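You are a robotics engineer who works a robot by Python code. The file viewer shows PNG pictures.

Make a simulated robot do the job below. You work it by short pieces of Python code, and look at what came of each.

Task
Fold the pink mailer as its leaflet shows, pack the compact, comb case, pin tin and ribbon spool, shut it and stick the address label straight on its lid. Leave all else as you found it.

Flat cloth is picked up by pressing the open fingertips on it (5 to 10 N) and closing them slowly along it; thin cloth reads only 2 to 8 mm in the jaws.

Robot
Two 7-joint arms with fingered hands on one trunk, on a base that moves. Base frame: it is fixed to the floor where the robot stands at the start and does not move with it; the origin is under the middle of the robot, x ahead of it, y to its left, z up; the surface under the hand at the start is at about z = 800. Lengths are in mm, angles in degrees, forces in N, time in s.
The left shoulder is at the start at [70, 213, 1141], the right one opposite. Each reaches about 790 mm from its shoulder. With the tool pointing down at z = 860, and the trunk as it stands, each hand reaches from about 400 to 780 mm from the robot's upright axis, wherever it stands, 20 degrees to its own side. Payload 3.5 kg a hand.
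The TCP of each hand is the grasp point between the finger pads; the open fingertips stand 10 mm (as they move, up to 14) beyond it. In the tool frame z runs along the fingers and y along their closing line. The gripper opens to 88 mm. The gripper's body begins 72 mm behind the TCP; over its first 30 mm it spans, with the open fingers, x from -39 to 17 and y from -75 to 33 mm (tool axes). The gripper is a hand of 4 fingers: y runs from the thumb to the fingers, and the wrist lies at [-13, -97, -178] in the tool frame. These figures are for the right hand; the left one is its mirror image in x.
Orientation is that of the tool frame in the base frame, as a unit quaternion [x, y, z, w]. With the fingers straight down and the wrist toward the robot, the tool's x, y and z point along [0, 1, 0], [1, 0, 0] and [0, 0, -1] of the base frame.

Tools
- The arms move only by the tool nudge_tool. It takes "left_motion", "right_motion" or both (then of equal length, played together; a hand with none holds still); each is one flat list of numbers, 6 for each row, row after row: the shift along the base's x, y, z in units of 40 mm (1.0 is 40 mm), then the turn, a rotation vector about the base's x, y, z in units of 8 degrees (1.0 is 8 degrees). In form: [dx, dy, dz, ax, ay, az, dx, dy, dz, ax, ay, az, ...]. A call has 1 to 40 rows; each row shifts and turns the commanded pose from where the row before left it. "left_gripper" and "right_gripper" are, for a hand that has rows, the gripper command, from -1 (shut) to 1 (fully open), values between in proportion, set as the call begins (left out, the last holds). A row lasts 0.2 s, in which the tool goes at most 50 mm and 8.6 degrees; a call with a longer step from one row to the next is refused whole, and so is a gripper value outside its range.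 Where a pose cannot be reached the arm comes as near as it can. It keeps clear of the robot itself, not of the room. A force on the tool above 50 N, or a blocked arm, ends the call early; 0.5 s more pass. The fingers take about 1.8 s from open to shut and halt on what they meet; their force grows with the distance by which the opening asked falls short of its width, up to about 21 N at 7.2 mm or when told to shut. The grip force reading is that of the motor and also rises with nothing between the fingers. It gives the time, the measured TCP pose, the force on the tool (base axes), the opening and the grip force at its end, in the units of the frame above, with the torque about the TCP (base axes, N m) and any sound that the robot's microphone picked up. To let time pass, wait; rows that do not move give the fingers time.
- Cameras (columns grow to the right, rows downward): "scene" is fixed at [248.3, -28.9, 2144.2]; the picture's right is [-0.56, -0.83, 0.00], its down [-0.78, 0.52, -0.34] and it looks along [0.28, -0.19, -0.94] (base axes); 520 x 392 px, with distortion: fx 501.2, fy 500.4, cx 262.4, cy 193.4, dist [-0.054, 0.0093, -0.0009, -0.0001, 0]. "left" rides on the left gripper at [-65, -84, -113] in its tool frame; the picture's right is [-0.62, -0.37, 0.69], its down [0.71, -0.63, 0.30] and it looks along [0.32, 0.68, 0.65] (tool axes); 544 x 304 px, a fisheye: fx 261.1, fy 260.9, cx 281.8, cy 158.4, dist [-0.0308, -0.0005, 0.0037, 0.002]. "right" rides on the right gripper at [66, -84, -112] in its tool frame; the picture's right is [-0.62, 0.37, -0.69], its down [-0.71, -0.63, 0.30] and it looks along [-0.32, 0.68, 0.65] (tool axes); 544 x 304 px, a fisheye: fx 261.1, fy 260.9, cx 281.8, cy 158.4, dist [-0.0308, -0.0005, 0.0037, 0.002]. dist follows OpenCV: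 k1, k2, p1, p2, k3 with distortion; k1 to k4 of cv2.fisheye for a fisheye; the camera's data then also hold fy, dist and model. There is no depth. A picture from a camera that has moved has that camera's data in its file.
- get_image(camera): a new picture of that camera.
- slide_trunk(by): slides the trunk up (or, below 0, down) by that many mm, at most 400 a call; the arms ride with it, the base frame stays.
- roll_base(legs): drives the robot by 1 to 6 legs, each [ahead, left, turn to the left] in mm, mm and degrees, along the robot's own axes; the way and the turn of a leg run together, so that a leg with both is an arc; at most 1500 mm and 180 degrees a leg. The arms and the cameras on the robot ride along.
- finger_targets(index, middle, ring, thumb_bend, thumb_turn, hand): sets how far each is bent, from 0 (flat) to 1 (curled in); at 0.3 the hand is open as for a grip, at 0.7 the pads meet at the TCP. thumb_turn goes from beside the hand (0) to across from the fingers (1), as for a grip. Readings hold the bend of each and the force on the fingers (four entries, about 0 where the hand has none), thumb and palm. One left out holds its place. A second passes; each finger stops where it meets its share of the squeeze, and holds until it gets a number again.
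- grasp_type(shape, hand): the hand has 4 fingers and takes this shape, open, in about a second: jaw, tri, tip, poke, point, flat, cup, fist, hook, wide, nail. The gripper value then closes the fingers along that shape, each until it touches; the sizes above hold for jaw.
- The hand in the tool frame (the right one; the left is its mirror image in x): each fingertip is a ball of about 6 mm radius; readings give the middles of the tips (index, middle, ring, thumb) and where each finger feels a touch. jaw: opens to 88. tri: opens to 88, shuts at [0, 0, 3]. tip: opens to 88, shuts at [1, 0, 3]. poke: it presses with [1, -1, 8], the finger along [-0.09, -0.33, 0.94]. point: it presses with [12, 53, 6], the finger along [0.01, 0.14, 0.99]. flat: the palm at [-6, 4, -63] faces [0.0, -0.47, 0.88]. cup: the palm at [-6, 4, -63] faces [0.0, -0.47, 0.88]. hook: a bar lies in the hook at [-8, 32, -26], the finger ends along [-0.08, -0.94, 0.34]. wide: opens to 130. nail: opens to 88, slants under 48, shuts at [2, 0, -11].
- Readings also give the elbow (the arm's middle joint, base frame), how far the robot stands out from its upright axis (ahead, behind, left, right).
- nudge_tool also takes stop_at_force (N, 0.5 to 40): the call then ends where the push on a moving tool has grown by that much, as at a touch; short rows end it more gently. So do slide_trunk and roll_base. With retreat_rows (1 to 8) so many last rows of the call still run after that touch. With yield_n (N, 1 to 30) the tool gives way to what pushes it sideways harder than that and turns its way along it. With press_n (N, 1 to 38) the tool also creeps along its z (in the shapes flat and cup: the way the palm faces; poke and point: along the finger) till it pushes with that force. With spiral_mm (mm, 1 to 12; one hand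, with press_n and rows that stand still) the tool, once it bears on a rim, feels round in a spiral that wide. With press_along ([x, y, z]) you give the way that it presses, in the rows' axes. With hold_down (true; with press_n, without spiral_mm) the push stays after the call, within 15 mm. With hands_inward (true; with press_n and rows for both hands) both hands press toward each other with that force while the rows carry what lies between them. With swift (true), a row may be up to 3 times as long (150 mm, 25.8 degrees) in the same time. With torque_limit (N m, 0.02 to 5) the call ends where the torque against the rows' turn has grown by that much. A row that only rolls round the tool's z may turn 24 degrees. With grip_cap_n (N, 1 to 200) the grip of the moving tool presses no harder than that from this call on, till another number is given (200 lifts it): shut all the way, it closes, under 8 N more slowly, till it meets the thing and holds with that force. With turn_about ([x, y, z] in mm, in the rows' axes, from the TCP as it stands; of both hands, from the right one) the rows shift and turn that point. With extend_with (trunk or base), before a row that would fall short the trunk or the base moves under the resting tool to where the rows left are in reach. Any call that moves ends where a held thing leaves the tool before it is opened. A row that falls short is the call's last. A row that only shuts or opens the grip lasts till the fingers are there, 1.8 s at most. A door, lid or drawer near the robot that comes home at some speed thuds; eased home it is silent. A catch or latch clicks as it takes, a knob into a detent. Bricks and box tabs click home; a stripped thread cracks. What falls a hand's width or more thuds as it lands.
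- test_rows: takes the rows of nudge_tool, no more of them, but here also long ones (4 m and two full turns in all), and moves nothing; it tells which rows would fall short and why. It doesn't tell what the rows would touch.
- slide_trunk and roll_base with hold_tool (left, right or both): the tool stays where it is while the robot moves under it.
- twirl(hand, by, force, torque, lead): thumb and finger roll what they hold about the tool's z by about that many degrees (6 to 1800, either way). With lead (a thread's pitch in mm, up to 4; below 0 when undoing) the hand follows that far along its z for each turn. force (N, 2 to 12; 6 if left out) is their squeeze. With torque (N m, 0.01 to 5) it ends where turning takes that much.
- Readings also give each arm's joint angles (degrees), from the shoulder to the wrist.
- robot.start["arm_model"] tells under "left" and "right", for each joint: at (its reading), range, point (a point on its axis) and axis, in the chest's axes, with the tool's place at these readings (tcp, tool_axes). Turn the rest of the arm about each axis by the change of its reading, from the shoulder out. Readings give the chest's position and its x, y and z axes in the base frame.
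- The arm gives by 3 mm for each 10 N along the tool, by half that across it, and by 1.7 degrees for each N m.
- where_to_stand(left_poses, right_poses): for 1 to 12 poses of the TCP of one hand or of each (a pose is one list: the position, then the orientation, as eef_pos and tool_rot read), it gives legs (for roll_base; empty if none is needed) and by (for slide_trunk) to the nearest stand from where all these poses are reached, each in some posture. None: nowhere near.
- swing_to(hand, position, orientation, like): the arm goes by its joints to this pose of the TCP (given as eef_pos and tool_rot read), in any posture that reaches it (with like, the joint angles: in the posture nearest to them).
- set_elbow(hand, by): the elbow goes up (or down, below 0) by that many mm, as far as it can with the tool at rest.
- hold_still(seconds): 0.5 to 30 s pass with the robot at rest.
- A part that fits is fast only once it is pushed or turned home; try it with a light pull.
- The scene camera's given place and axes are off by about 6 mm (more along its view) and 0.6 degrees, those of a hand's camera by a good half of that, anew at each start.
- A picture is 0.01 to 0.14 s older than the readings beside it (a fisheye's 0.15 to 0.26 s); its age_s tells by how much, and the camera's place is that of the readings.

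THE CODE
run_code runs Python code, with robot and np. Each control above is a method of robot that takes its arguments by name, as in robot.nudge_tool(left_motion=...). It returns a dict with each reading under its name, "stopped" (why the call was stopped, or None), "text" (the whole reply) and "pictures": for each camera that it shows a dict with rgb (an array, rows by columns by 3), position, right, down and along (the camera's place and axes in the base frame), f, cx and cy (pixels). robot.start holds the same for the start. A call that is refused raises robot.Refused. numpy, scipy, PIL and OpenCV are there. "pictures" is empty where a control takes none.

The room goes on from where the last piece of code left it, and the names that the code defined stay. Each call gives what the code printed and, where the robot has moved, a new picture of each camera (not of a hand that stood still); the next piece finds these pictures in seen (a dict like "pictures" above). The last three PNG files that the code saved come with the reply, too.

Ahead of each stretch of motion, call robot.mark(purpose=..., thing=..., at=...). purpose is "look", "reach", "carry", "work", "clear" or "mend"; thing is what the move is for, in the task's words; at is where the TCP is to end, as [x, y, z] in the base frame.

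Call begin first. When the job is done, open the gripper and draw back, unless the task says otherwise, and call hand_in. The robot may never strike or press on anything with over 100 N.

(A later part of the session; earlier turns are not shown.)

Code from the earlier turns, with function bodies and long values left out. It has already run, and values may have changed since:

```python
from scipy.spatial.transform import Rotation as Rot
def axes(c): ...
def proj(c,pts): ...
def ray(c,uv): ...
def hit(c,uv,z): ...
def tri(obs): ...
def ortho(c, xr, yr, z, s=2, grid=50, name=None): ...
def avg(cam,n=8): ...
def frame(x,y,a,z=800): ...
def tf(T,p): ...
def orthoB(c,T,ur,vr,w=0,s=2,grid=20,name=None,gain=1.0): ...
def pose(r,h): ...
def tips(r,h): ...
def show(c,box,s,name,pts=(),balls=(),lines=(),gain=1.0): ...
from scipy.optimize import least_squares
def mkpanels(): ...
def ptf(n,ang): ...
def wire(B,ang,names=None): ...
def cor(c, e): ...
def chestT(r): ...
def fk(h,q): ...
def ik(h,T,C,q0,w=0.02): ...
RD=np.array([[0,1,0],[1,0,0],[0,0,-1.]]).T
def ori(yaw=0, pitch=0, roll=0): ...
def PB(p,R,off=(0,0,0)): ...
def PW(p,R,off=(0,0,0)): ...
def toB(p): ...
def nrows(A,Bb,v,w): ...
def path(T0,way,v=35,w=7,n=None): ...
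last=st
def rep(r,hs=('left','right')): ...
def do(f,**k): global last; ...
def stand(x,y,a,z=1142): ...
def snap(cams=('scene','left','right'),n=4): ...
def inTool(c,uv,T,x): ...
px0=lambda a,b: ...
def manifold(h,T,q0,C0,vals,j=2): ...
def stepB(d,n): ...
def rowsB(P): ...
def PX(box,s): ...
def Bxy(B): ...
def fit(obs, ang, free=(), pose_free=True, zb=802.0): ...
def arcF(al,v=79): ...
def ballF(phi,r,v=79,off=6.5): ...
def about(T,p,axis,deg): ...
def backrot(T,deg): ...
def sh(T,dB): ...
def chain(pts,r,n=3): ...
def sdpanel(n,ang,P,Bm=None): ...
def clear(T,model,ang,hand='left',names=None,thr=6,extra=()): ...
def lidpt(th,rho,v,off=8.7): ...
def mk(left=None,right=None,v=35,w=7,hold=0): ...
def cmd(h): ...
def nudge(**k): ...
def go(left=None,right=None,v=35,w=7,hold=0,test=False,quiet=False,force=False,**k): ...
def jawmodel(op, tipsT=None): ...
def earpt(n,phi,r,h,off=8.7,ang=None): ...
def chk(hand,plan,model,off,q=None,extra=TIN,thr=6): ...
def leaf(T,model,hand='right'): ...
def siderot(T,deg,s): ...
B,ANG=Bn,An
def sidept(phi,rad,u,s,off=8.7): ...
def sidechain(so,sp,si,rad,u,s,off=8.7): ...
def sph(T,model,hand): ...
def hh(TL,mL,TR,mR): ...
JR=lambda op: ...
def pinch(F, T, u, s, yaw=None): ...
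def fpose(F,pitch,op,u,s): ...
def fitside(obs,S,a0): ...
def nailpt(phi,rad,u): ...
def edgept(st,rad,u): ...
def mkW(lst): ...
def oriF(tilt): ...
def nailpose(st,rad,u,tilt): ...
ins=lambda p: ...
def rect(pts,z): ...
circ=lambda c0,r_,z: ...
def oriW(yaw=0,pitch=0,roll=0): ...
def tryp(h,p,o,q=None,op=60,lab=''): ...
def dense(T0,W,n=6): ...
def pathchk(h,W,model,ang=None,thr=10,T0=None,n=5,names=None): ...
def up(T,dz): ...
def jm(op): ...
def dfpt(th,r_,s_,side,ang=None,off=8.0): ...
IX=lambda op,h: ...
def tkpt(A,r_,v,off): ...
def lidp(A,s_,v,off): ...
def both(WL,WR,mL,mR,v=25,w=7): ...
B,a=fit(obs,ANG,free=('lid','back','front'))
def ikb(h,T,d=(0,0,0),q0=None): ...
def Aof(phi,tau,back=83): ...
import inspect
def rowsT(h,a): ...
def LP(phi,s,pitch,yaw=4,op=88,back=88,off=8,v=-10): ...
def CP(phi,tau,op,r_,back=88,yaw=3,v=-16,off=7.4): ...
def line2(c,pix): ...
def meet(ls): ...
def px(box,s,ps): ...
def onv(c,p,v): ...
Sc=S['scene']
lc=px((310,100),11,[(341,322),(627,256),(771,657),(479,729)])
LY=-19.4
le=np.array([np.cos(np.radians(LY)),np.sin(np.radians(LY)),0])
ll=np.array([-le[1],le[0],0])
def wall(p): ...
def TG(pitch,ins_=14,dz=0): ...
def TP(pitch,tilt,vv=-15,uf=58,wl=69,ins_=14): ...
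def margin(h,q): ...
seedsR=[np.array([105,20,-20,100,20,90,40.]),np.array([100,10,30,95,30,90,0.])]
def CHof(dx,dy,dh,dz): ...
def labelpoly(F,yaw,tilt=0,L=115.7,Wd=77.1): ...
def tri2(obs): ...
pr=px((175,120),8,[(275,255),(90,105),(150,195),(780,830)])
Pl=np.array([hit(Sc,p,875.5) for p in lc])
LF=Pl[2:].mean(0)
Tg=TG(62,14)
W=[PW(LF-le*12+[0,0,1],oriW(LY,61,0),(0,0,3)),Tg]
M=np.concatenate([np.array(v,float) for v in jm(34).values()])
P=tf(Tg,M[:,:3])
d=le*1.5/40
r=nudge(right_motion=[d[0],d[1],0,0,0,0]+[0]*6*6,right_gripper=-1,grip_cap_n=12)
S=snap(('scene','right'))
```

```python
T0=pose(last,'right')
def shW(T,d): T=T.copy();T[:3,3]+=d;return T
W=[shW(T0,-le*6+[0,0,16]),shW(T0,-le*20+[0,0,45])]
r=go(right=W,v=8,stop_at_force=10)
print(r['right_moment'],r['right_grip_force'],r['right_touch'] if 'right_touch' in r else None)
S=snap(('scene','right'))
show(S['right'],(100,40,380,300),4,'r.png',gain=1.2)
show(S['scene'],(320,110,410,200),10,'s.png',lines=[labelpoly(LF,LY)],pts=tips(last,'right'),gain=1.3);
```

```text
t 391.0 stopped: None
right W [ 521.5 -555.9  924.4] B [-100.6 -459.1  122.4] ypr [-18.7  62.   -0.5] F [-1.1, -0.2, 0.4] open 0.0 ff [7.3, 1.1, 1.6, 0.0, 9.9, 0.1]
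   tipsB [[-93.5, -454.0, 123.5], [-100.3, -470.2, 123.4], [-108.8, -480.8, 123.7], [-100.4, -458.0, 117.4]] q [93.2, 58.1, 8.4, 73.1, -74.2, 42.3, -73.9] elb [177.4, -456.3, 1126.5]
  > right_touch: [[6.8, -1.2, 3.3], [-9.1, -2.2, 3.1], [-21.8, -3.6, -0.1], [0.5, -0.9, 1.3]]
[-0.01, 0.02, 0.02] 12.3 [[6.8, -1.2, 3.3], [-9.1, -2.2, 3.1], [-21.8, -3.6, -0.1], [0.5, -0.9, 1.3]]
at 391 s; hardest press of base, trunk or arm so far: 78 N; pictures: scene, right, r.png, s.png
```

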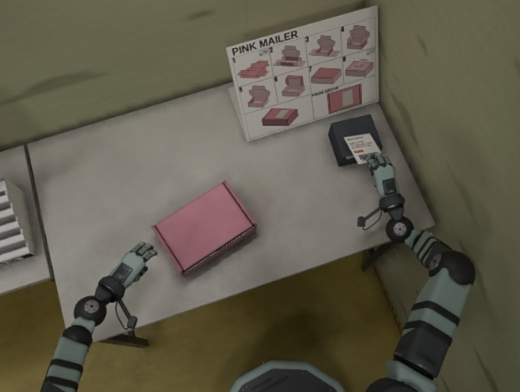

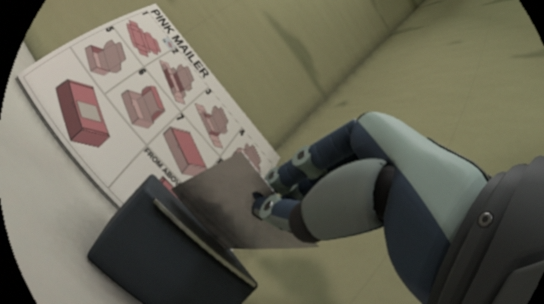

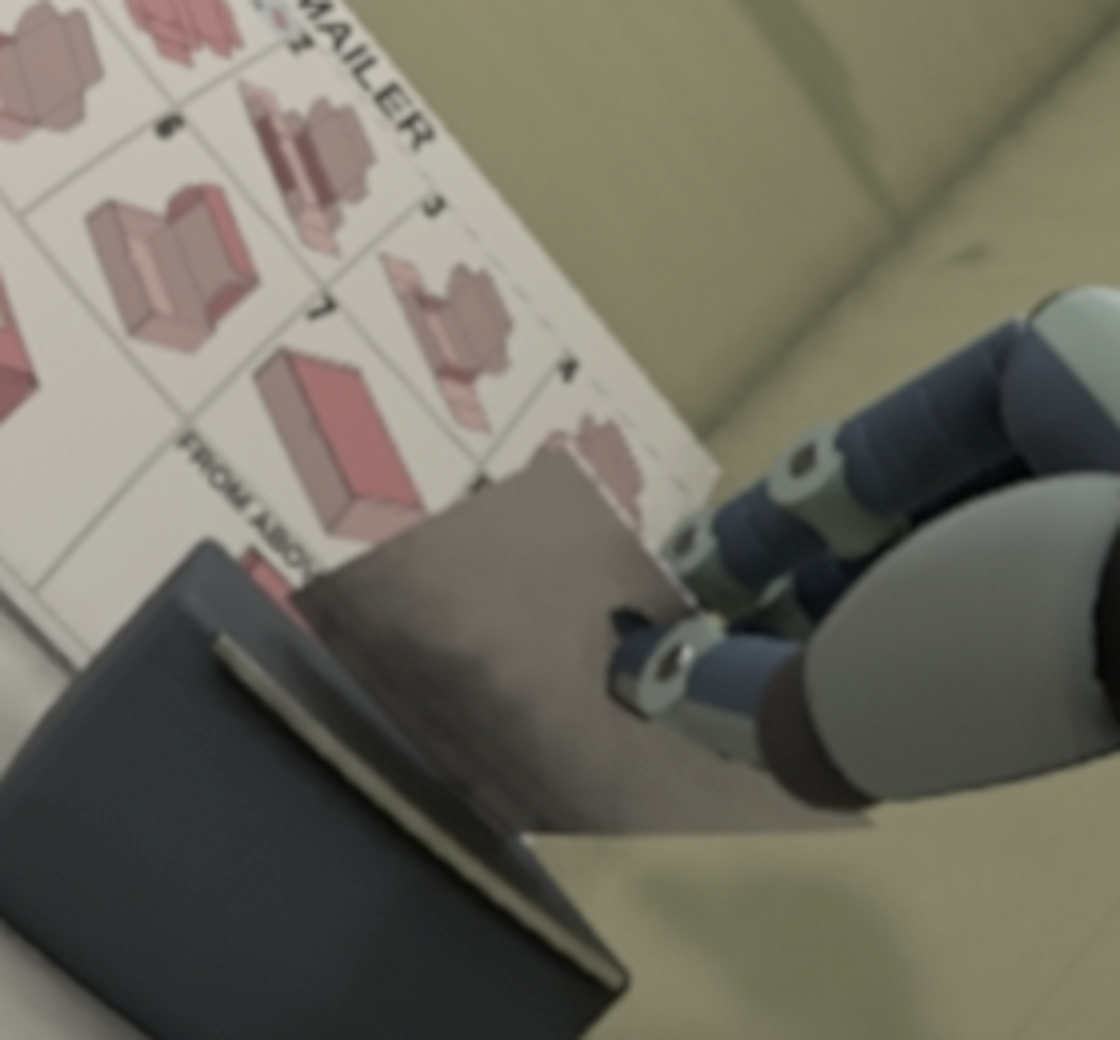

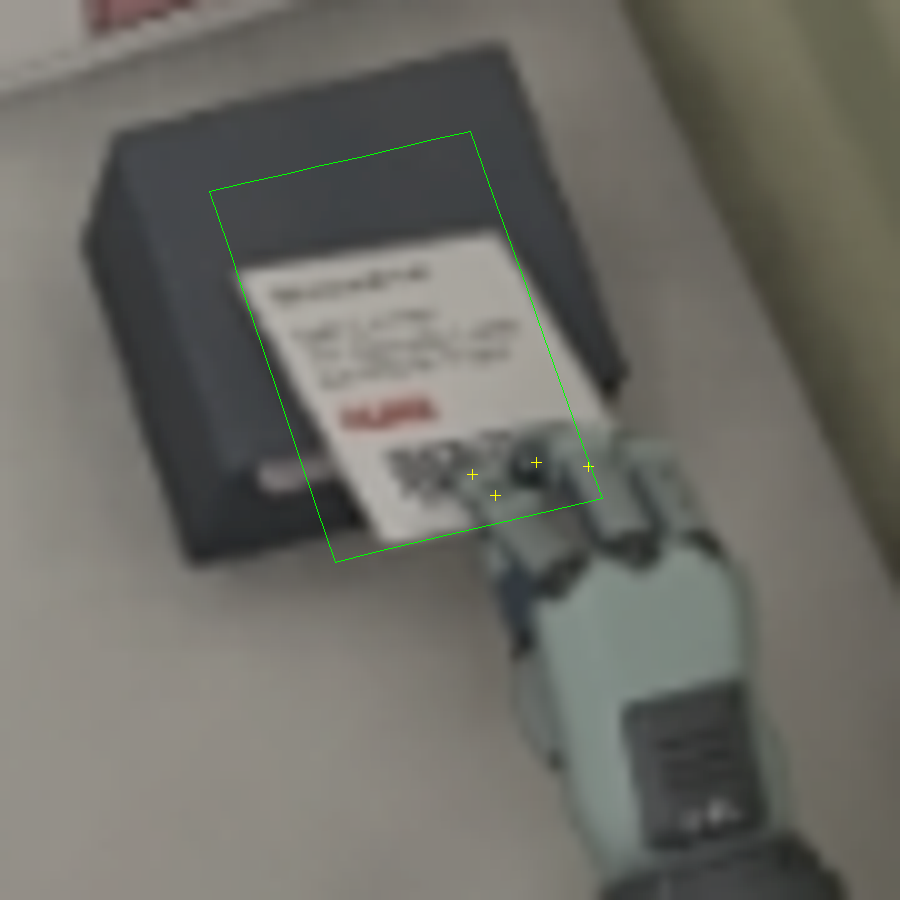

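```python
LL,LW=115.6,77.0
LC={'nl':[0,LW/2,0],'fl':[LL,LW/2,0],'fr':[LL,-LW/2,0],'nr':[0,-LW/2,0]}
def fitlabel(obs,T0):
    def mkT(x):
        T=T0.copy();T[:3,3]+=x[:3];T[:3,:3]=Rot.from_rotvec(np.radians(x[3:])).as_matrix()@T0[:3,:3];return T
    def f(x):
        T=mkT(x);return np.concatenate([w*(proj(c,tf(T,LC[n]))-p) for c,p,n,w in obs])
    s=least_squares(f,np.zeros(6));T=mkT(s.x);print('res',s.fun.round(1));return T
def Tlab(F,yaw,tilt):
    T=np.eye(4);T[:3,:3]=Rot.from_euler('ZY',[yaw,tilt],degrees=True).as_matrix();T[:3,3]=F;return T
def say(T,ref=None):
    M=T if ref is None else np.linalg.inv(ref)@T
    print('near mid',M[:3,3].round(1),'yaw,tilt,roll',Rot.from_matrix(M[:3,:3]).as_euler('ZYX',degrees=True).round(1),{n:tf(M,p).round(1).tolist() for n,p in LC.items()})
pr=px((100,40),4,[(293,595),(558,442),(522,835),(875,826)]);ps=px((320,110),10,[(237,272),(497,232),(383,543)])
obs=[(S['right'],p,n,1) for p,n in zip(pr,('fl','nl','fr','nr'))]+[(S['scene'],p,n,2) for p,n in zip(ps,('fl','fr','nl'))]
TLb=fitlabel(obs,Tlab(LF+[-18,6,52],LY,28));say(TLb)
GL=np.linalg.inv(pose(last,'right'))@TLb;print(GL.round(3))
def Rfor(u,v,w,tilt,GL):
    # hand pose that puts the middle of the label's far edge at (u,v,w), square to the box
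    T=np.eye(4);T[:3,:3]=B[:3,:3]@Rot.from_euler('y',tilt,degrees=True).as_matrix();T[:3,3]=tf(B,(u,v,w))-T[:3,:3]@[LL,0,0];return T@np.linalg.inv(GL)
for tilt in(20,24,28):
    T=Rfor(60,-21,69,tilt,GL);print(tilt,toB(T[:3,3]).round(),(Rot.from_matrix(B[:3,:3].T@T[:3,:3]@RD.T).as_euler('ZYX',degrees=True)*[1,-1,1]).round(1),clear(T,jm(0),ANG,'right',thr=30,names=['lid','front']),clear(T,jm(30),ANG,'right',thr=30,names=['lid','front']),ikb('right',T,q0=seedsR[1]))
```

```text
res [-1.4 -0.2 -0.7 -0.8 -2.8 -0.6  1.5  0.7  1.9 -1.5  2.5 -1.4  0.5  0.6]
near mid [ 509.5 -553.3  926.2] yaw,tilt,roll [-20.7  23.6   4.2] {'nl': [524.1, -517.8, 928.8], 'fl': [623.2, -555.3, 882.5], 'fr': [593.9, -626.3, 877.4], 'nr': [494.8, -588.8, 923.6]}
[[ -0.023   0.996  -0.087  -1.505]
 [  0.076   0.089   0.993  -4.114]
 [  0.997   0.016  -0.078 -11.639]
 [  0.      0.      0.      1.   ]]
20 [-36. -19. 107.] [ 12.2  65.1 -10.2] ['thumb/lid:9o', 'thumb/front:16i'] ['thumb/lid:4o', 'thumb/front:12i'] ([101, -5, 18, 98, 30, 99, 10], 0.0, [340, -186, 1177])
24 [-34. -19. 114.] [10.6 61.2 -8.4] ['thumb/lid:18o', 'thumb/front:25i'] ['thumb/lid:13o', 'thumb/front:19i'] ([105, -6, 17, 101, 29, 94, 10], 0.0, [337, -183, 1197])
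28 [-30. -19. 120.] [ 9.4 57.3 -7. ] ['thumb/lid:26o'] ['thumb/lid:21o', 'thumb/front:27i'] ([110, -7, 16, 103, 27, 88, 10], 0.0, [332, -178, 1218])
at 391 s; hardest press of base, trunk or arm so far: 78 N; pictures: none, as the robot has not moved
```

```python
Th=Rfor(60,-21,69+28,22,GL);T0=pose(last,'right')
WR=[shW(T0,[0,12,40]),PW((560,-400,985),oriW(-8,56,-3)),PW((585,-230,970),oriW(5,60,-6)),Th]
pathchk('right',WR,jm(0),thr=25,n=4)
for T in dense(T0,WR,2): print(np.array([tf(T@GL,p) for p in LC.values()])[1:3].round().tolist())
go(right=WR,test=True,v=35)
go(right=WR+[Rfor(60,-21,69,22,GL)],test=True,v=35)
```

```text
right 0.75 [ 522. -544.  964.] [106.  61.   4.  83. -71.  40. -79.] 0.0 elb [ 165. -462. 1159.] []
right 1.75 [ 560. -400.  985.] [116.  51.   5. 103. -65.  46. -89.] 0.0 elb [ 200. -437. 1202.] []
right 2.75 [ 585. -230.  970.] [  95.   37.   27.  104.  -81.   51. -114.] 0.0 elb [ 271. -382. 1143.] []
right 3.75 [ 588. -116.  941.] [  70.   28.   57.   96.  -81.   43. -138.] 0.0 elb [ 280. -335. 1038.] []
[[623.0, -549.0, 903.0], [594.0, -620.0, 897.0]]
[[623.0, -543.0, 923.0], [594.0, -614.0, 917.0]]
[[640.0, -464.0, 927.0], [616.0, -537.0, 924.0]]
[[655.0, -384.0, 932.0], [637.0, -459.0, 930.0]]
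[[668.0, -291.0, 928.0], [656.0, -368.0, 926.0]]
[[680.0, -199.0, 923.0], [675.0, -275.0, 922.0]]
[[681.0, -139.0, 911.0], [679.0, -216.0, 911.0]]
[[683.0, -80.0, 899.0], [683.0, -157.0, 899.0]]
14 every row is in reach
15 every row is in reach
at 391 s; hardest press of base, trunk or arm so far: 78 N; pictures: scene
```

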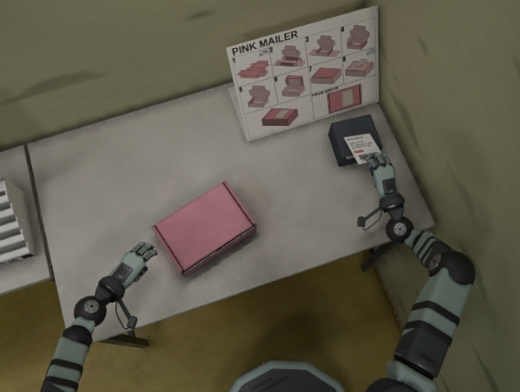

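```python
IXL=np.array([-5,49,2.])
def LPin(u,v,w,yaw=-48,pitch=-1,roll=0): return PB((u,v,w),ori(yaw,pitch,roll),IXL)
Tpl=Rfor(60,-21,69,20,GL)
for yaw,pi,ro in[(-48,-1,5),(-48,-1,-5),(-40,-1,5),(-55,-1,5)]:
    T=LPin(52,-10,78,yaw,pi,ro);q,e,pp=ik('left',T,chestT(last),np.array(last['left_joint angles']))
    tp=toB(tf(T,[[-5,49,2],[9,50,3],[23,50,0],[0,-50,1]])).round(1).tolist()
    print(yaw,pi,ro,q.round(),round(e,1),tp,round(hh(T,jm(88),Tpl,jm(0))))
    go(left=[up(T,30),T],test=True)
```

```text
-48 -1 5 [104.  -6.  38.  53.  19. -17. -51.] 0.0 [[52.0, -10.0, 78.0], [63.1, -1.4, 78.2], [73.3, 7.7, 82.4], [-10.6, 66.8, 81.2]] 44
6 every row is in reach
-48 -1 -5 [100.  -4.  39.  46.  14. -28. -48.] 0.0 [[52.0, -10.0, 78.0], [62.9, -1.4, 75.8], [73.5, 8.0, 77.5], [-10.5, 66.9, 80.3]] 60
6 every row is in reach
-40 -1 5 [105.  -7.  41.  55.  26. -12. -44.] 0.0 [[52.0, -10.0, 78.0], [61.8, 0.1, 78.2], [70.6, 10.5, 82.4], [-20.7, 57.4, 81.2]] 31
7 every row is in reach
-55 -1 5 [103.  -5.  36.  49.  14. -23. -56.] 0.0 [[52.0, -10.0, 78.0], [64.1, -2.8, 78.2], [75.3, 5.0, 82.4], [-0.8, 73.9, 81.2]] 56
6 every row is in reach
at 391 s; hardest press of base, trunk or arm so far: 78 N; pictures: scene
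```

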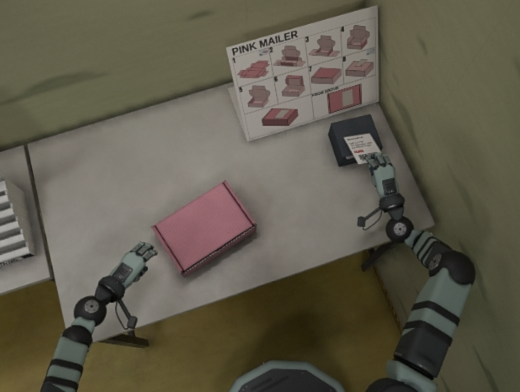

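```python
TLh=LPin(45,70,118,-60,2,3)
both([TLh],WR,jm(88),jm(0),v=35)
pathchk('left',[TLh],jm(88),thr=15)
robot.mark(purpose='carry',thing='address label',at=Th[:3,3].round().tolist())
r=go(left=TLh,right=WR,v=32,left_gripper=1)
S=snap()
def lpoly(T): return tf(T,[LC[n] for n in('nl','fl','fr','nr','nl')])
Tn=pose(last,'right')@GL
show(S['right'],(20,20,380,300),3,'r.png',gain=1.2,lines=[lpoly(Tn)]+wire(B,ANG,['lid']))
show(S['left'],(0,0,544,304),2,'l.png',gain=1.2,lines=[lpoly(Tn)]+wire(B,ANG,['lid']))
show(S['scene'],(145,170,265,285),8,'s.png',gain=1.3);
```

```text
hand-hand [481, 456, 427, 399, 372, 346, 320, 297, 270, 234, 198, 164, 131, 100]
left 0.8 [648.  18. 921.] [111.  11.  36.  65.   7. -25. -64.] 0.0 elb [ 374.  244. 1229.] []
t 395.5 stopped: None
left W [647.9  20.9 919.2] B [ 25.  117.9 117.2] ypr [-60.1   2.    3. ] F [-0.2, -0.7, -0.1] open 82.6 ff [0.1, 0.0, 0.0, 0.0, 0.0, 0.0]
   tipsB [[45.3, 72.0, 116.4], [58.8, 80.0, 116.0], [70.0, 86.2, 120.5], [0.4, 161.3, 113.7]] q [111.9, 12.2, 36.1, 66.8, 7.1, -24.0, -64.3] elb [371.3, 247.0, 1233.0]
right W [ 587.5 -115.7  939.2] B [-35.3 -18.8 137.2] ypr [11.2 63.5 -9.2] F [0.0, 0.3, -0.3] open 0.0 ff [7.7, 0.7, 1.7, 0.0, 10.2, 0.0]
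   tipsB [[-31.0, -13.2, 138.4], [-30.5, -26.9, 139.3], [-33.6, -42.2, 139.0], [-36.1, -18.6, 131.9]] q [61.6, 31.1, 69.8, 98.2, -75.4, 36.9, -143.4] elb [258.0, -345.3, 1008.1]
  > right_touch: [[6.0, -0.6, 2.5], [-7.9, -1.6, 1.6], [-22.4, -3.6, -0.9], [0.2, -1.8, 1.8]]
at 396 s; hardest press of base, trunk or arm so far: 78 N; pictures: scene, right, left, r.png, l.png, s.png
```

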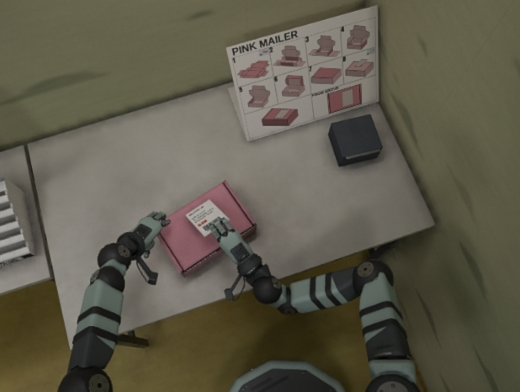

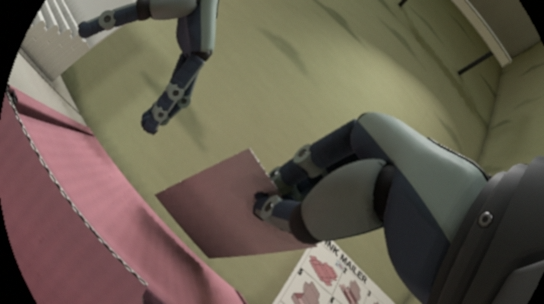

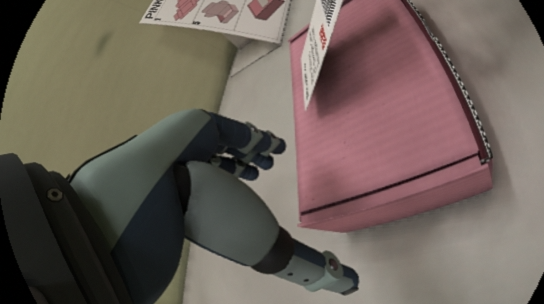

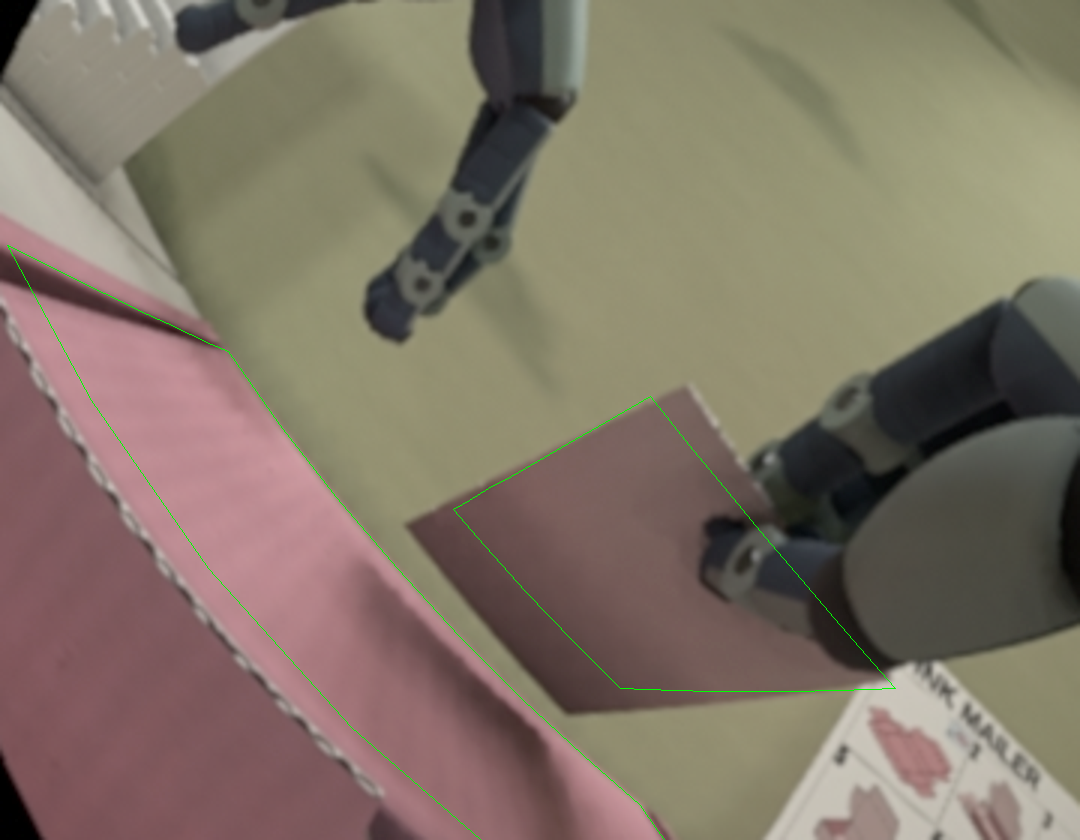

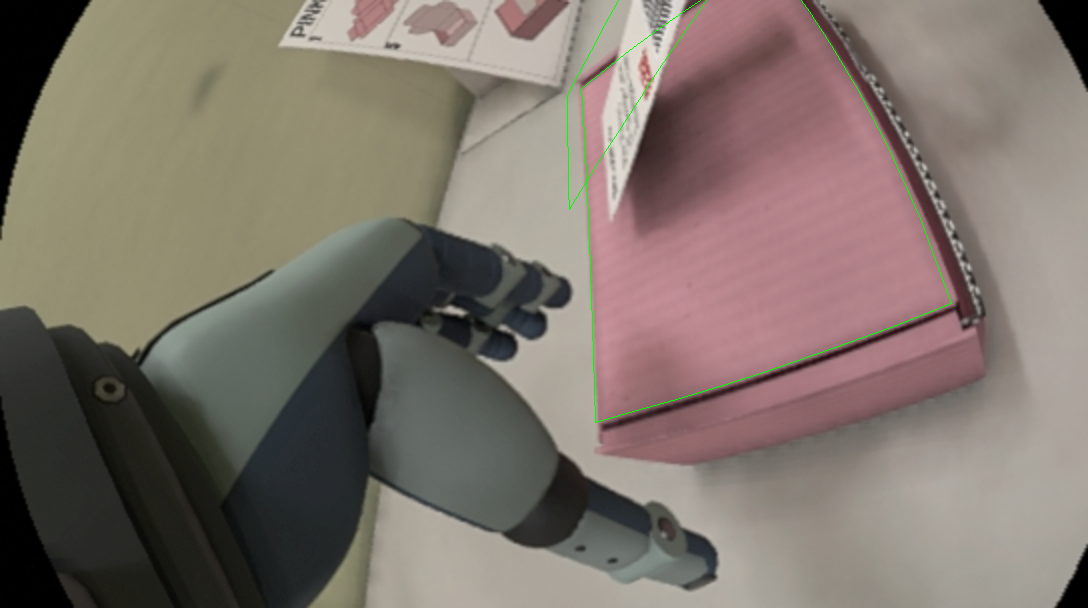

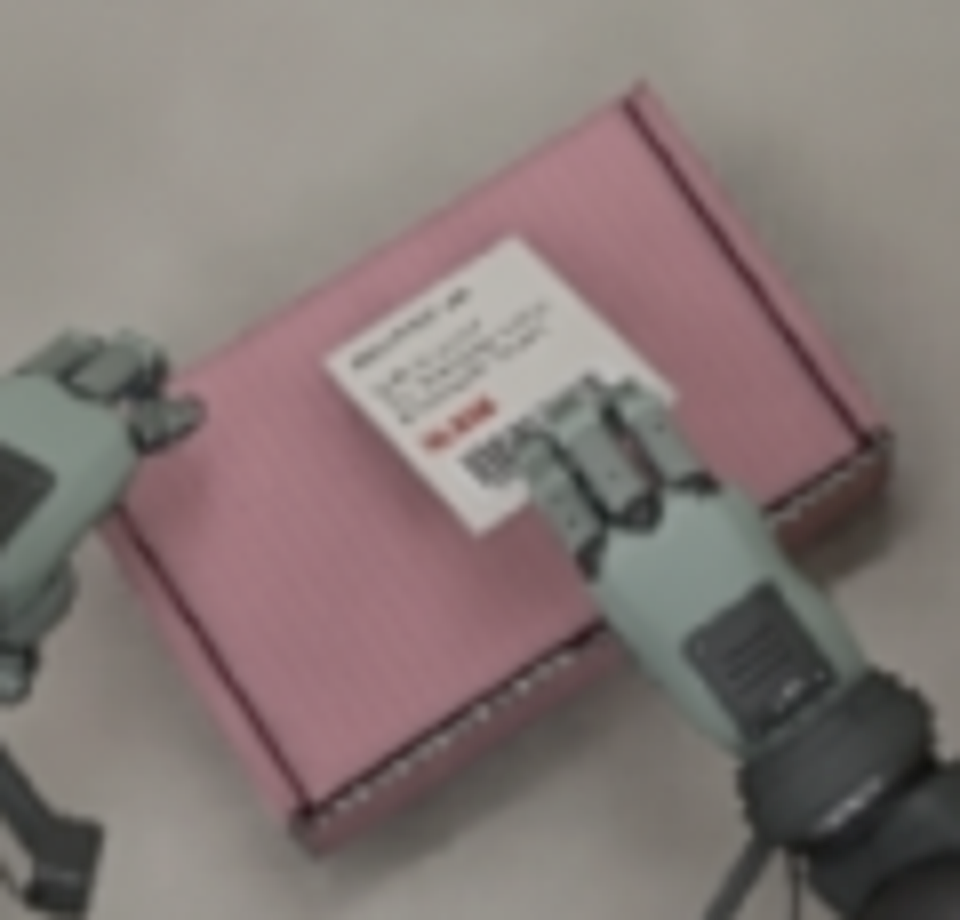

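```python
pr=px((20,20),3,[(405,525),(690,384),(568,714)]);ps=px((145,170),8,[(323,360),(514,234),(480,537),(679,403)]);pl=px((0,0),2,[(612,219)])
obs=[(S['right'],p,n,1) for p,n in zip(pr,('fl','nl','fr'))]+[(S['scene'],p,n,3) for p,n in zip(ps,('fl','fr','nl','nr'))]+[(S['left'],pl[0],'fl',1)]
TLb=fitlabel(obs,Tn);say(TLb,B)
T2=fitlabel(obs[:3]+[(S['right'],px((20,20),3,[(905,668)])[0],'nr',0.3)],Tn);say(T2,B)
lidpx=px((140,170),8,[(122,452),(668,103),(905,448),(348,810)])
Pq=np.array([toB(hit(S['scene'],p,802+w)) for p,w in zip(lidpx,(69,69,66,66))]);print(Pq.round(1),Pq.mean(0).round(1))
print('yaw',[round(np.degrees(np.arctan2(d[1],d[0]))-o,1) for d,o in((Pq[0]-Pq[1],90),(Pq[3]-Pq[2],90),(Pq[0]-Pq[3],0),(Pq[1]-Pq[2],0))])
show(S['left'],(280,0,380,120),8,'l.png',gain=1.1,lines=[lpoly(TLb)])
orthoB(S['scene'],B,(-100,100),(-130,130),w=68,s=4,name='s.png',gain=1.4);
```

```text
res [-0.8 -0.9 -1.1 -1.8 -0.   0.5  0.4  0.2  1.4 -0.9  0.9  0.6  3.  -1.8
 -0.8  1.9]
near mid [-46.4 -22.4 143.2] yaw,tilt,roll [ 5.6 32.7  4.1] {'nl': [-48.7, 16.0, 145.5], 'fl': [48.1, 25.4, 83.0], 'fr': [52.6, -51.3, 78.4], 'nr': [-44.2, -60.8, 140.9]}
res [-0.3  0.2  0.2 -0.2  0.4 -0.1 -1.   0.6]
near mid [-42.3 -24.1 144.7] yaw,tilt,roll [ 6.  33.7  3.4] {'nl': [-45.0, 14.3, 146.6], 'fl': [50.6, 24.3, 82.5], 'fr': [56.1, -52.4, 78.7], 'nr': [-39.6, -62.4, 142.8]}
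[[  69.9  107.5   69. ]
 [  74.3 -107.2   69. ]
 [ -70.2 -108.2   66. ]
 [ -72.3  106.1   66. ]] [ 0.4 -0.5 67.5]
yaw [np.float64(1.2), np.float64(0.6), np.float64(0.6), np.float64(0.4)]
at 396 s; hardest press of base, trunk or arm so far: 78 N; pictures: l.png, s.png
```

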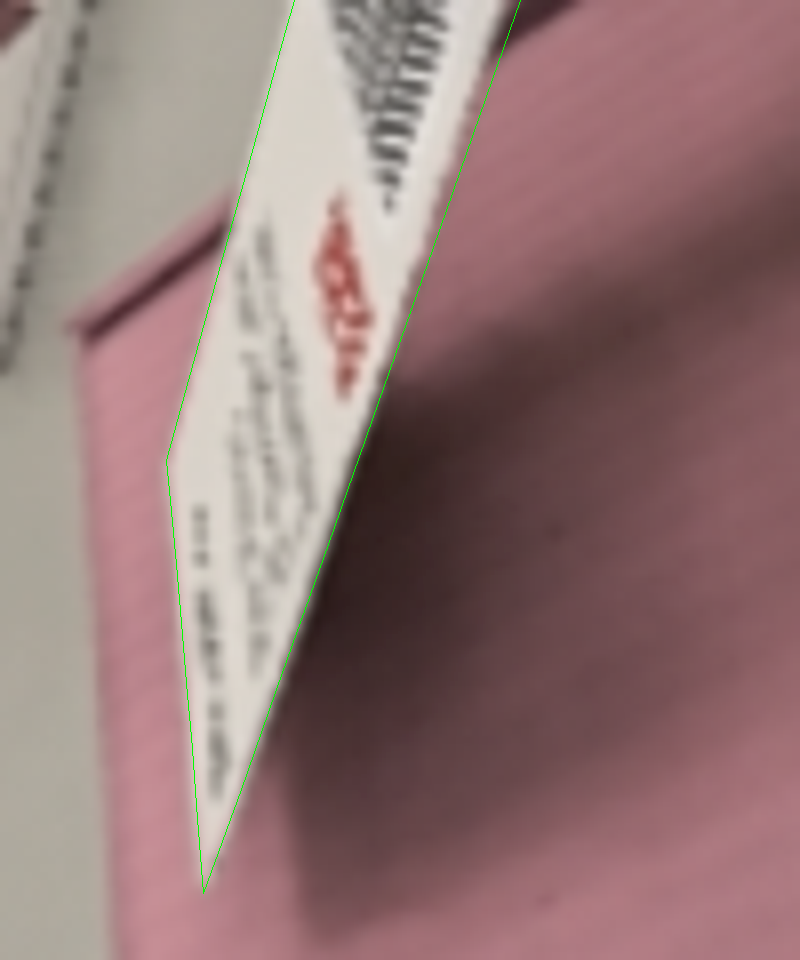

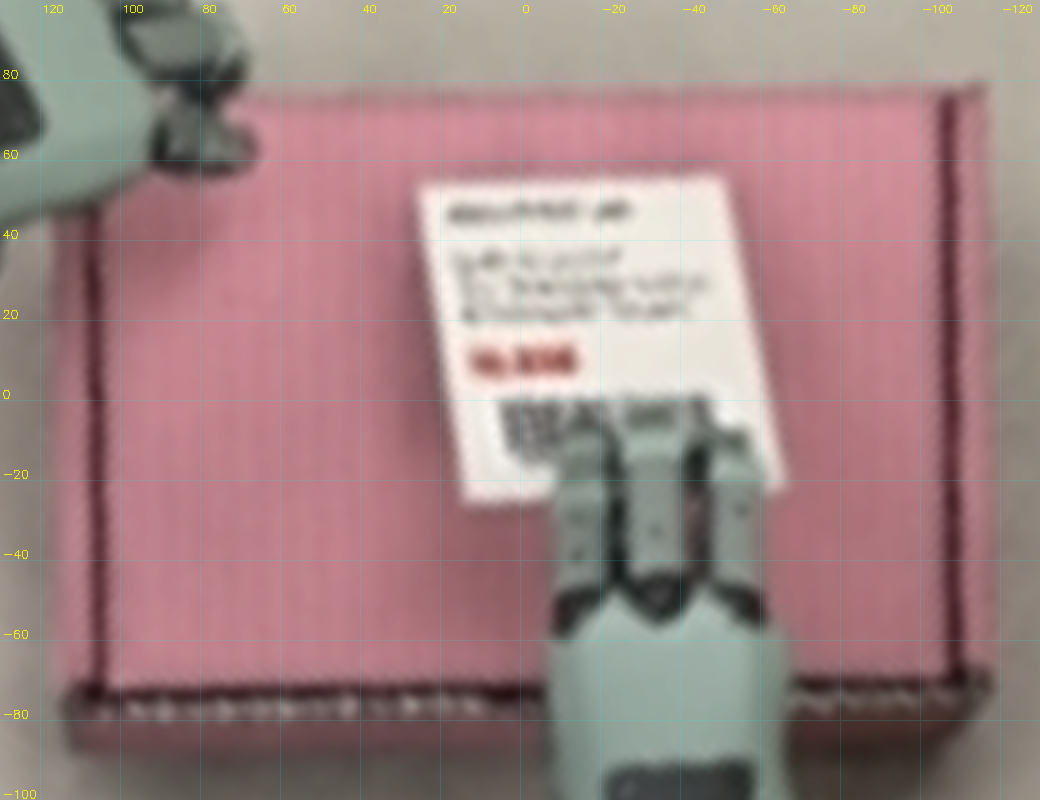

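```python
GL0=GL.copy();GL=np.linalg.inv(pose(last,'right'))@TLb;print(GL.round(3))
def Rfor(u,v,w,tilt,GL,yaw=0.7):
    T=np.eye(4);T[:3,:3]=B[:3,:3]@Rot.from_euler('ZY',[yaw,tilt],degrees=True).as_matrix();T[:3,3]=tf(B,(u,v,w))-T[:3,:3]@[LL,0,0];return T@np.linalg.inv(GL)
Ta=Rfor(59,-21,69+6,28,GL)
print(toB(Ta[:3,3]).round(),(Rot.from_matrix(B[:3,:3].T@Ta[:3,:3]@RD.T).as_euler('ZYX',degrees=True)*[1,-1,1]).round(1),clear(Ta,jm(0),ANG,'right',thr=30,names=['lid','front']))
pathchk('right',[Ta,Rfor(59,-21,69,28,GL)],jm(0),thr=10,n=2)
go(right=[Ta,Rfor(59,-21,69,28,GL)],test=True)
r=go(right=Ta,v=10,w=3)
S=snap();Tn=pose(last,'right')@GL
show(S['right'],(20,20,380,300),3,'r.png',gain=1.2,lines=[lpoly(Tn)])
show(S['left'],(270,0,400,130),8,'l.png',gain=1.1,lines=[lpoly(Tn)])
show(S['scene'],(145,170,265,285),8,'s.png',gain=1.3);
```

```text
[[  0.077   0.991  -0.107  -3.401]
 [ -0.111   0.115   0.987   0.151]
 [  0.991  -0.064   0.118 -12.736]
 [  0.      0.      0.      1.   ]]
[-31. -20. 124.] [ 18.2  67.4 -19.9] ['thumb/lid:25o']
right 0.5 [ 592. -116.  926.] [  58.   27.   69.   89.  -81.   32. -146.] 0.0 elb [ 261. -321.  989.] []
right 1.5 [ 592. -116.  920.] [  57.   26.   69.   88.  -81.   32. -146.] 0.0 elb [ 260. -319.  986.] []
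2 every row is in reach
t 396.6 stopped: None
right W [ 590.8 -116.9  927. ] B [-32. -20. 125.] ypr [ 17.7  67.1 -19.6] F [0.6, -0.3, 0.6] open 0.0 ff [7.8, 0.8, 1.8, 0.0, 10.2, 0.1]
   tipsB [[-27.5, -14.6, 126.2], [-27.8, -28.1, 128.0], [-31.7, -43.3, 128.2], [-32.4, -20.0, 119.6]] q [54.3, 27.4, 75.1, 90.8, -78.1, 29.8, -149.4] elb [249.3, -325.8, 982.9]
  > right_touch: [[5.2, -0.6, 3.4], [-7.2, -2.3, 2.3], [-23.3, -3.8, -1.4], [0.0, -1.2, 1.8]]
at 397 s; hardest press of base, trunk or arm so far: 78 N; pictures: scene, right, r.png, l.png, s.png
```

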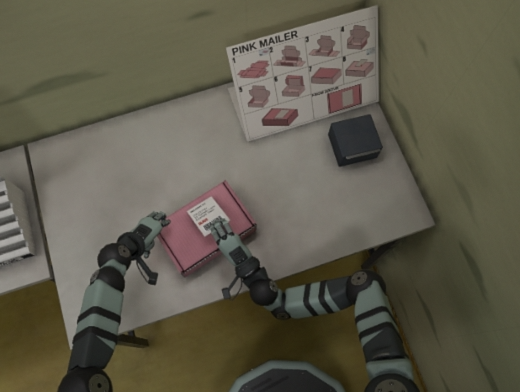

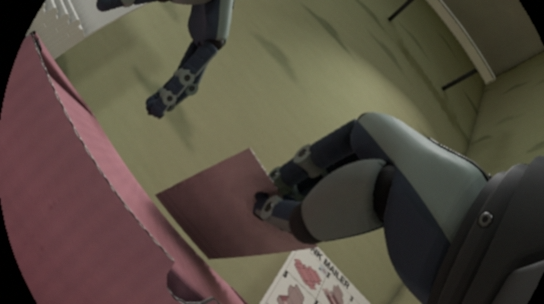

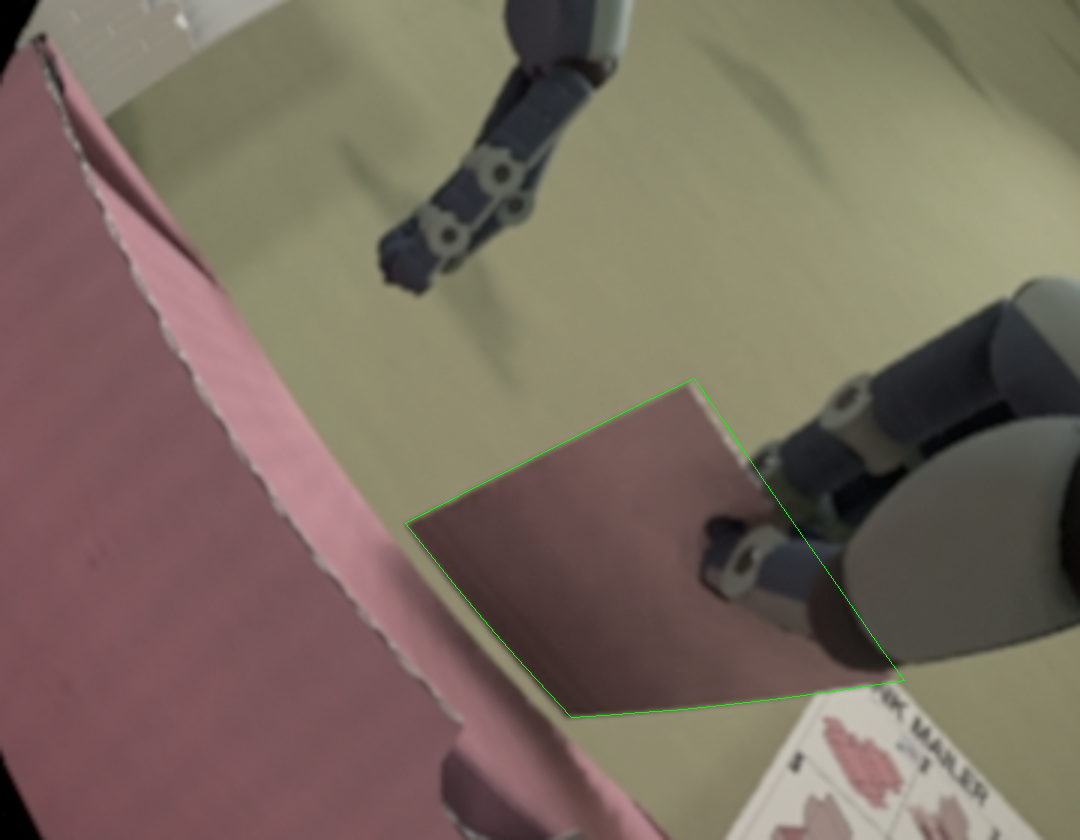

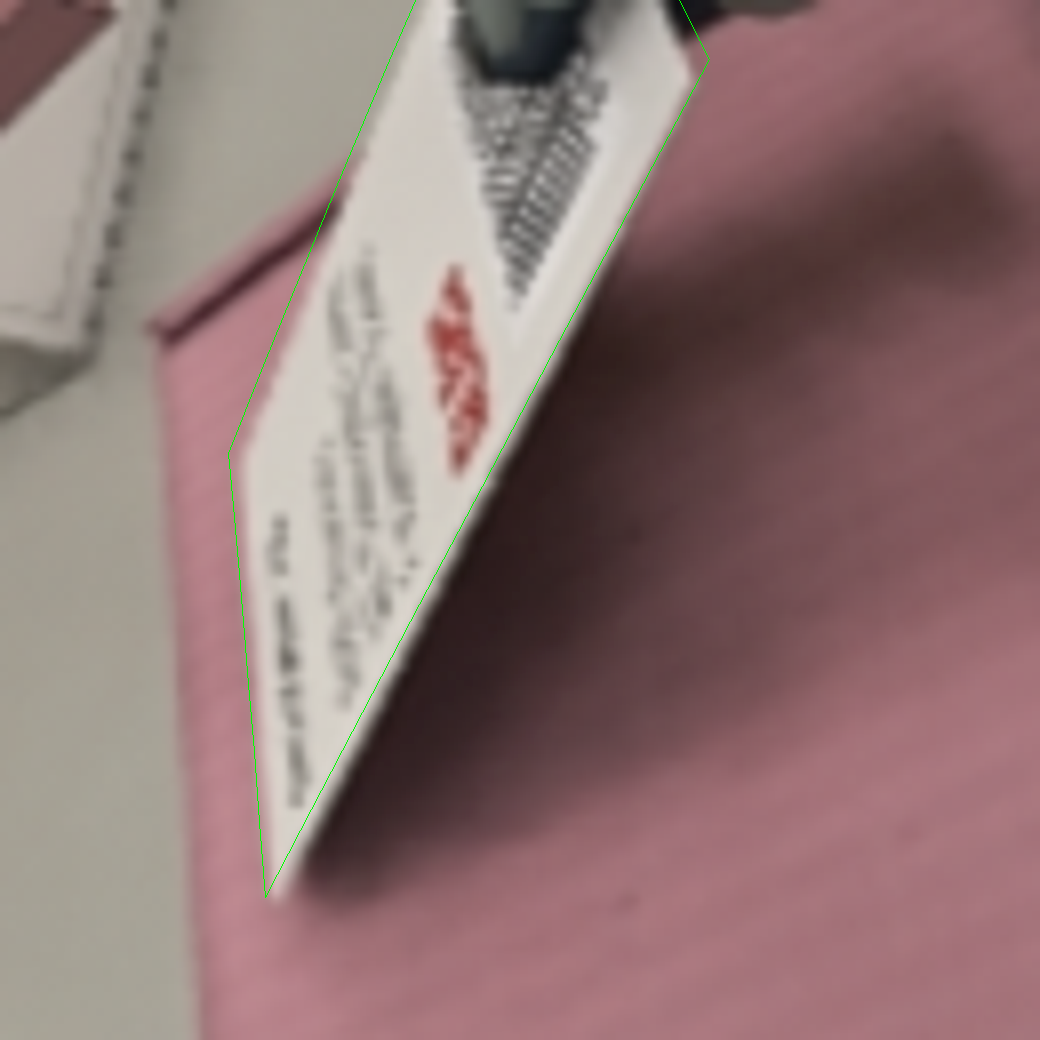

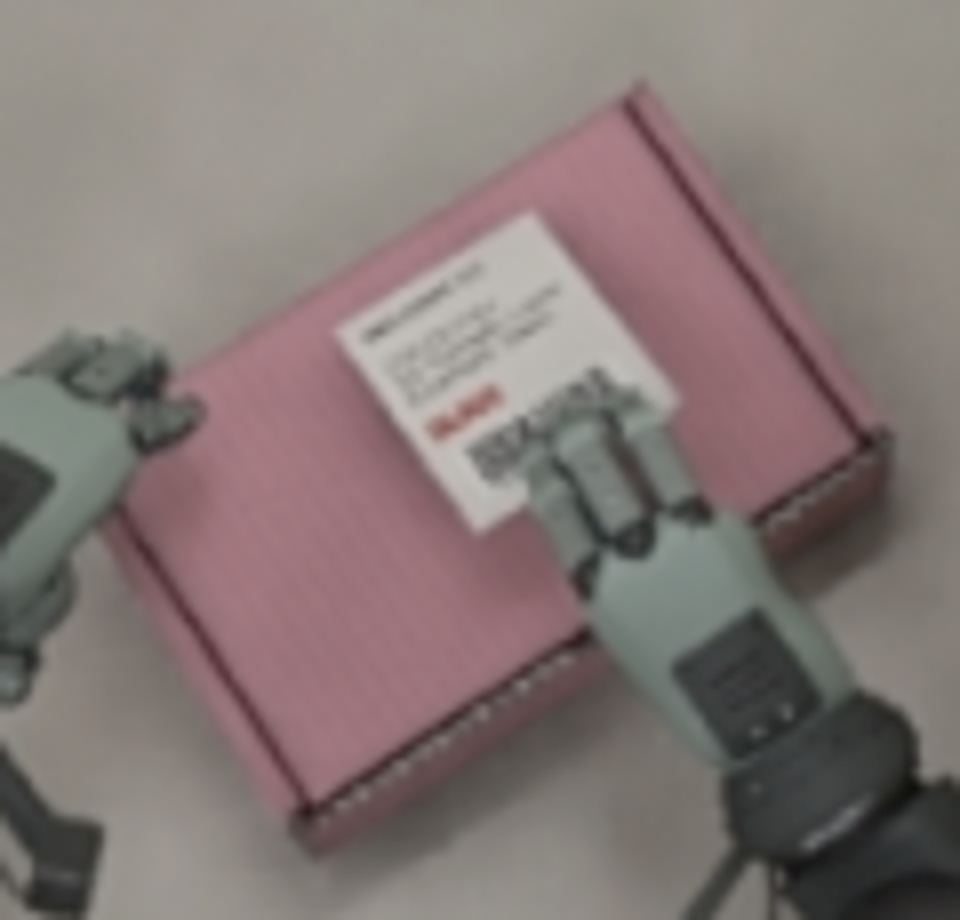

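```python
pr=px((20,20),3,[(407,525),(690,382),(571,718)]);ps=px((145,170),8,[(332,330),(532,210),(478,535),(682,411)]);pl=px((270,0),8,[(276,902),(240,460),(697,75)])
obs=[(S['right'],p,n,1) for p,n in zip(pr,('fl','nl','fr'))]+[(S['scene'],p,n,3) for p,n in zip(ps,('fl','fr','nl','nr'))]+[(S['left'],p,n,1) for p,n in zip(pl,('fl','fr','nl'))]
TLb=fitlabel(obs,Tn);say(TLb,B)
be=np.array([toB(hit(S['left'],p,871)) for p in px((270,0),8,[(153,345),(178,690),(203,1030)])+px((0,0),2,[(600,420)])]);print(be.round(1))
print(np.array([toB(hit(S['left'],p,802+76)) for p in pl[:2]]).round(1))
orthoB(S['scene'],B,(-100,100),(-130,130),w=72,s=4,name='s.png',gain=1.4);
```

```text
res [-1.3 -0.2 -0.6 -1.6 -1.1  0.7  0.9 -0.3  0.4 -0.5 -0.2  0.7  2.1 -1.7
 -1.5 -0.  -0.4 -0.2  0.8 -0.4]
near mid [-43.2 -22.2 129.4] yaw,tilt,roll [ 0.2 28.6  0.8] {'nl': [-43.1, 16.3, 129.8], 'fl': [58.4, 16.7, 74.5], 'fr': [58.2, -60.3, 73.6], 'nr': [-43.3, -60.7, 129.0]}
[[  77.8 -107.9   69. ]
 [  76.1  -31.    69. ]
 [  74.3   24.3   69. ]
 [  72.3  103.5   69. ]]
[[ 55.3  19.1  76. ]
 [ 55.5 -55.9  76. ]]
at 397 s; hardest press of base, trunk or arm so far: 78 N; pictures: s.png
```

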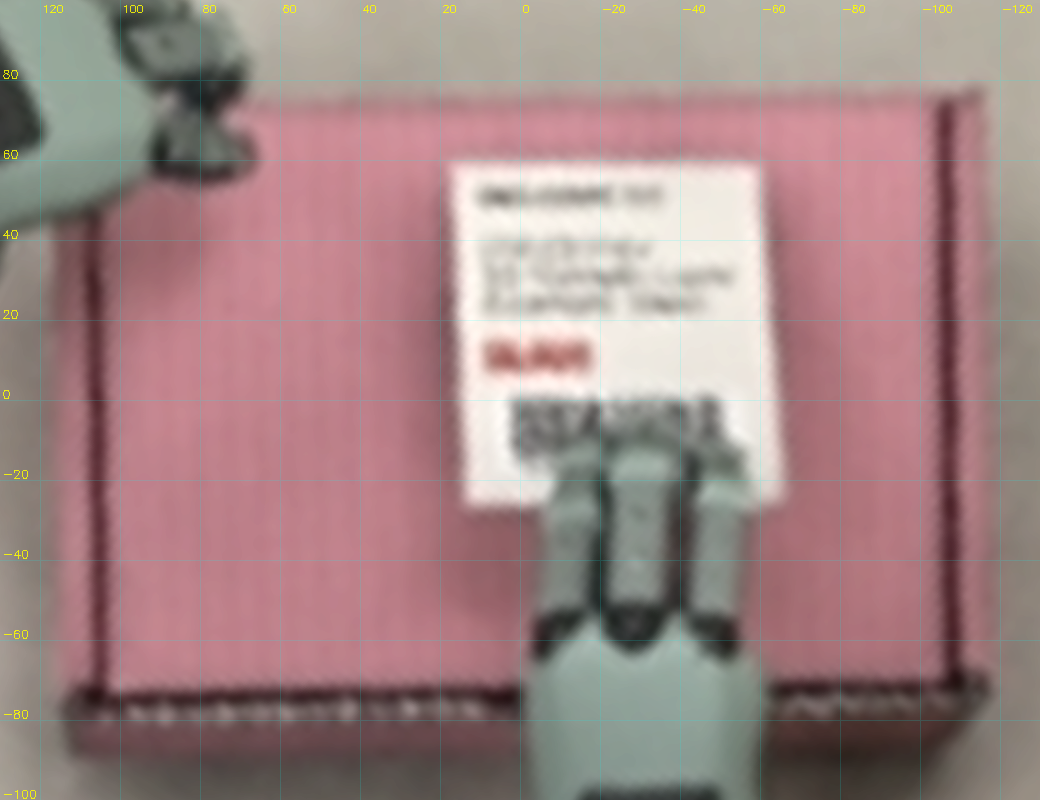

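```python
GL=np.linalg.inv(pose(last,'right'))@TLb
Tb=Rfor(59.5,-21.5,71.5,22.5,GL,1.0);Tc=Rfor(59.5,-21.5,68,22,GL,1.0)
print(toB(Tc[:3,3]).round(),clear(Tc,jm(0),ANG,'right',thr=30,names=['lid','front']),clear(Tc,jm(20),ANG,'right',thr=30,names=['lid','front']))
Tp=LPin(53,-19,84,-58,-1,4)
WLp=[LPin(52,5,104,-58,0,4),Tp]
both(WLp,[Tb,Tc],jm(88),jm(0),v=16,w=3)
print(toB(tf(Tp,np.array(last['left_fingertips']))).round(1))
go(left=WLp,right=[Tb,Tc],test=True)
r=go(left=WLp,right=[Tb,Tc],v=16,w=3)
S=snap();Tn=pose(last,'right')@GL;say(Tn,B)
show(S['right'],(20,20,380,300),3,'r.png',gain=1.2,lines=[lpoly(Tn)])
show(S['left'],(220,40,480,260),4,'l.png',gain=1.1,lines=[lpoly(Tn)])
show(S['scene'],(145,170,265,285),8,'s.png',gain=1.3);
```

```text
[-36. -21. 108.] ['thumb/lid:7o', 'thumb/front:14i', 'wrist/table:23', 'cam/table:26'] ['thumb/lid:3o', 'thumb/front:12i', 'wrist/table:23', 'cam/table:26']
hand-hand [92, 84, 77, 72, 69, 64, 60]
[[ 53.1 -19.9  83.7]
 [ 66.3 -11.4  83.6]
 [ 77.4  -5.   88.3]
 [  5.   67.7  86.3]]
3 every row is in reach
t 398.6 stopped: None
left W [655.  -70.8 891.1] B [32.2 26.2 89.1] ypr [-58.1  -1.    4.1] F [-0.3, -0.1, 0.3] open 82.6 ff [0.0, 0.1, 0.1, 0.1, 0.0, 0.0]
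   tipsB [[54.1, -18.8, 85.6], [67.3, -10.3, 85.5], [78.4, -4.0, 90.2], [6.1, 68.8, 88.2]] q [102.2, -5.7, 36.4, 45.6, 12.5, -27.8, -57.6] elb [370.7, 156.5, 1186.8]
right W [ 586.7 -117.5  909.7] B [-36.1 -20.6 107.7] ypr [ 27.1  73.4 -28.2] F [-0.4, -0.2, -0.9] open 0.0 ff [7.5, 0.5, 2.0, 0.1, 10.0, 0.0]
   tipsB [[-31.9, -15.1, 109.4], [-32.7, -29.7, 110.1], [-37.3, -43.4, 109.5], [-35.3, -20.3, 102.5]] q [43.7, 25.1, 85.1, 82.6, -75.9, 13.5, -148.5] elb [223.6, -308.4, 943.7]
  > right_touch: [[5.2, -0.9, 2.7], [-8.3, -1.9, 1.9], [-22.8, -4.0, -0.8], [-0.6, -2.1, 2.2]]
near mid [-47.7 -23.  110.7] yaw,tilt,roll [ 1.3 21.7  0.3] {'nl': [-48.5, 15.5, 110.9], 'fl': [58.9, 17.9, 68.3], 'fr': [60.5, -59.0, 67.8], 'nr': [-46.9, -61.5, 110.5]}
at 399 s; hardest press of base, trunk or arm so far: 78 N; pictures: scene, right, left, r.png, l.png, s.png
```

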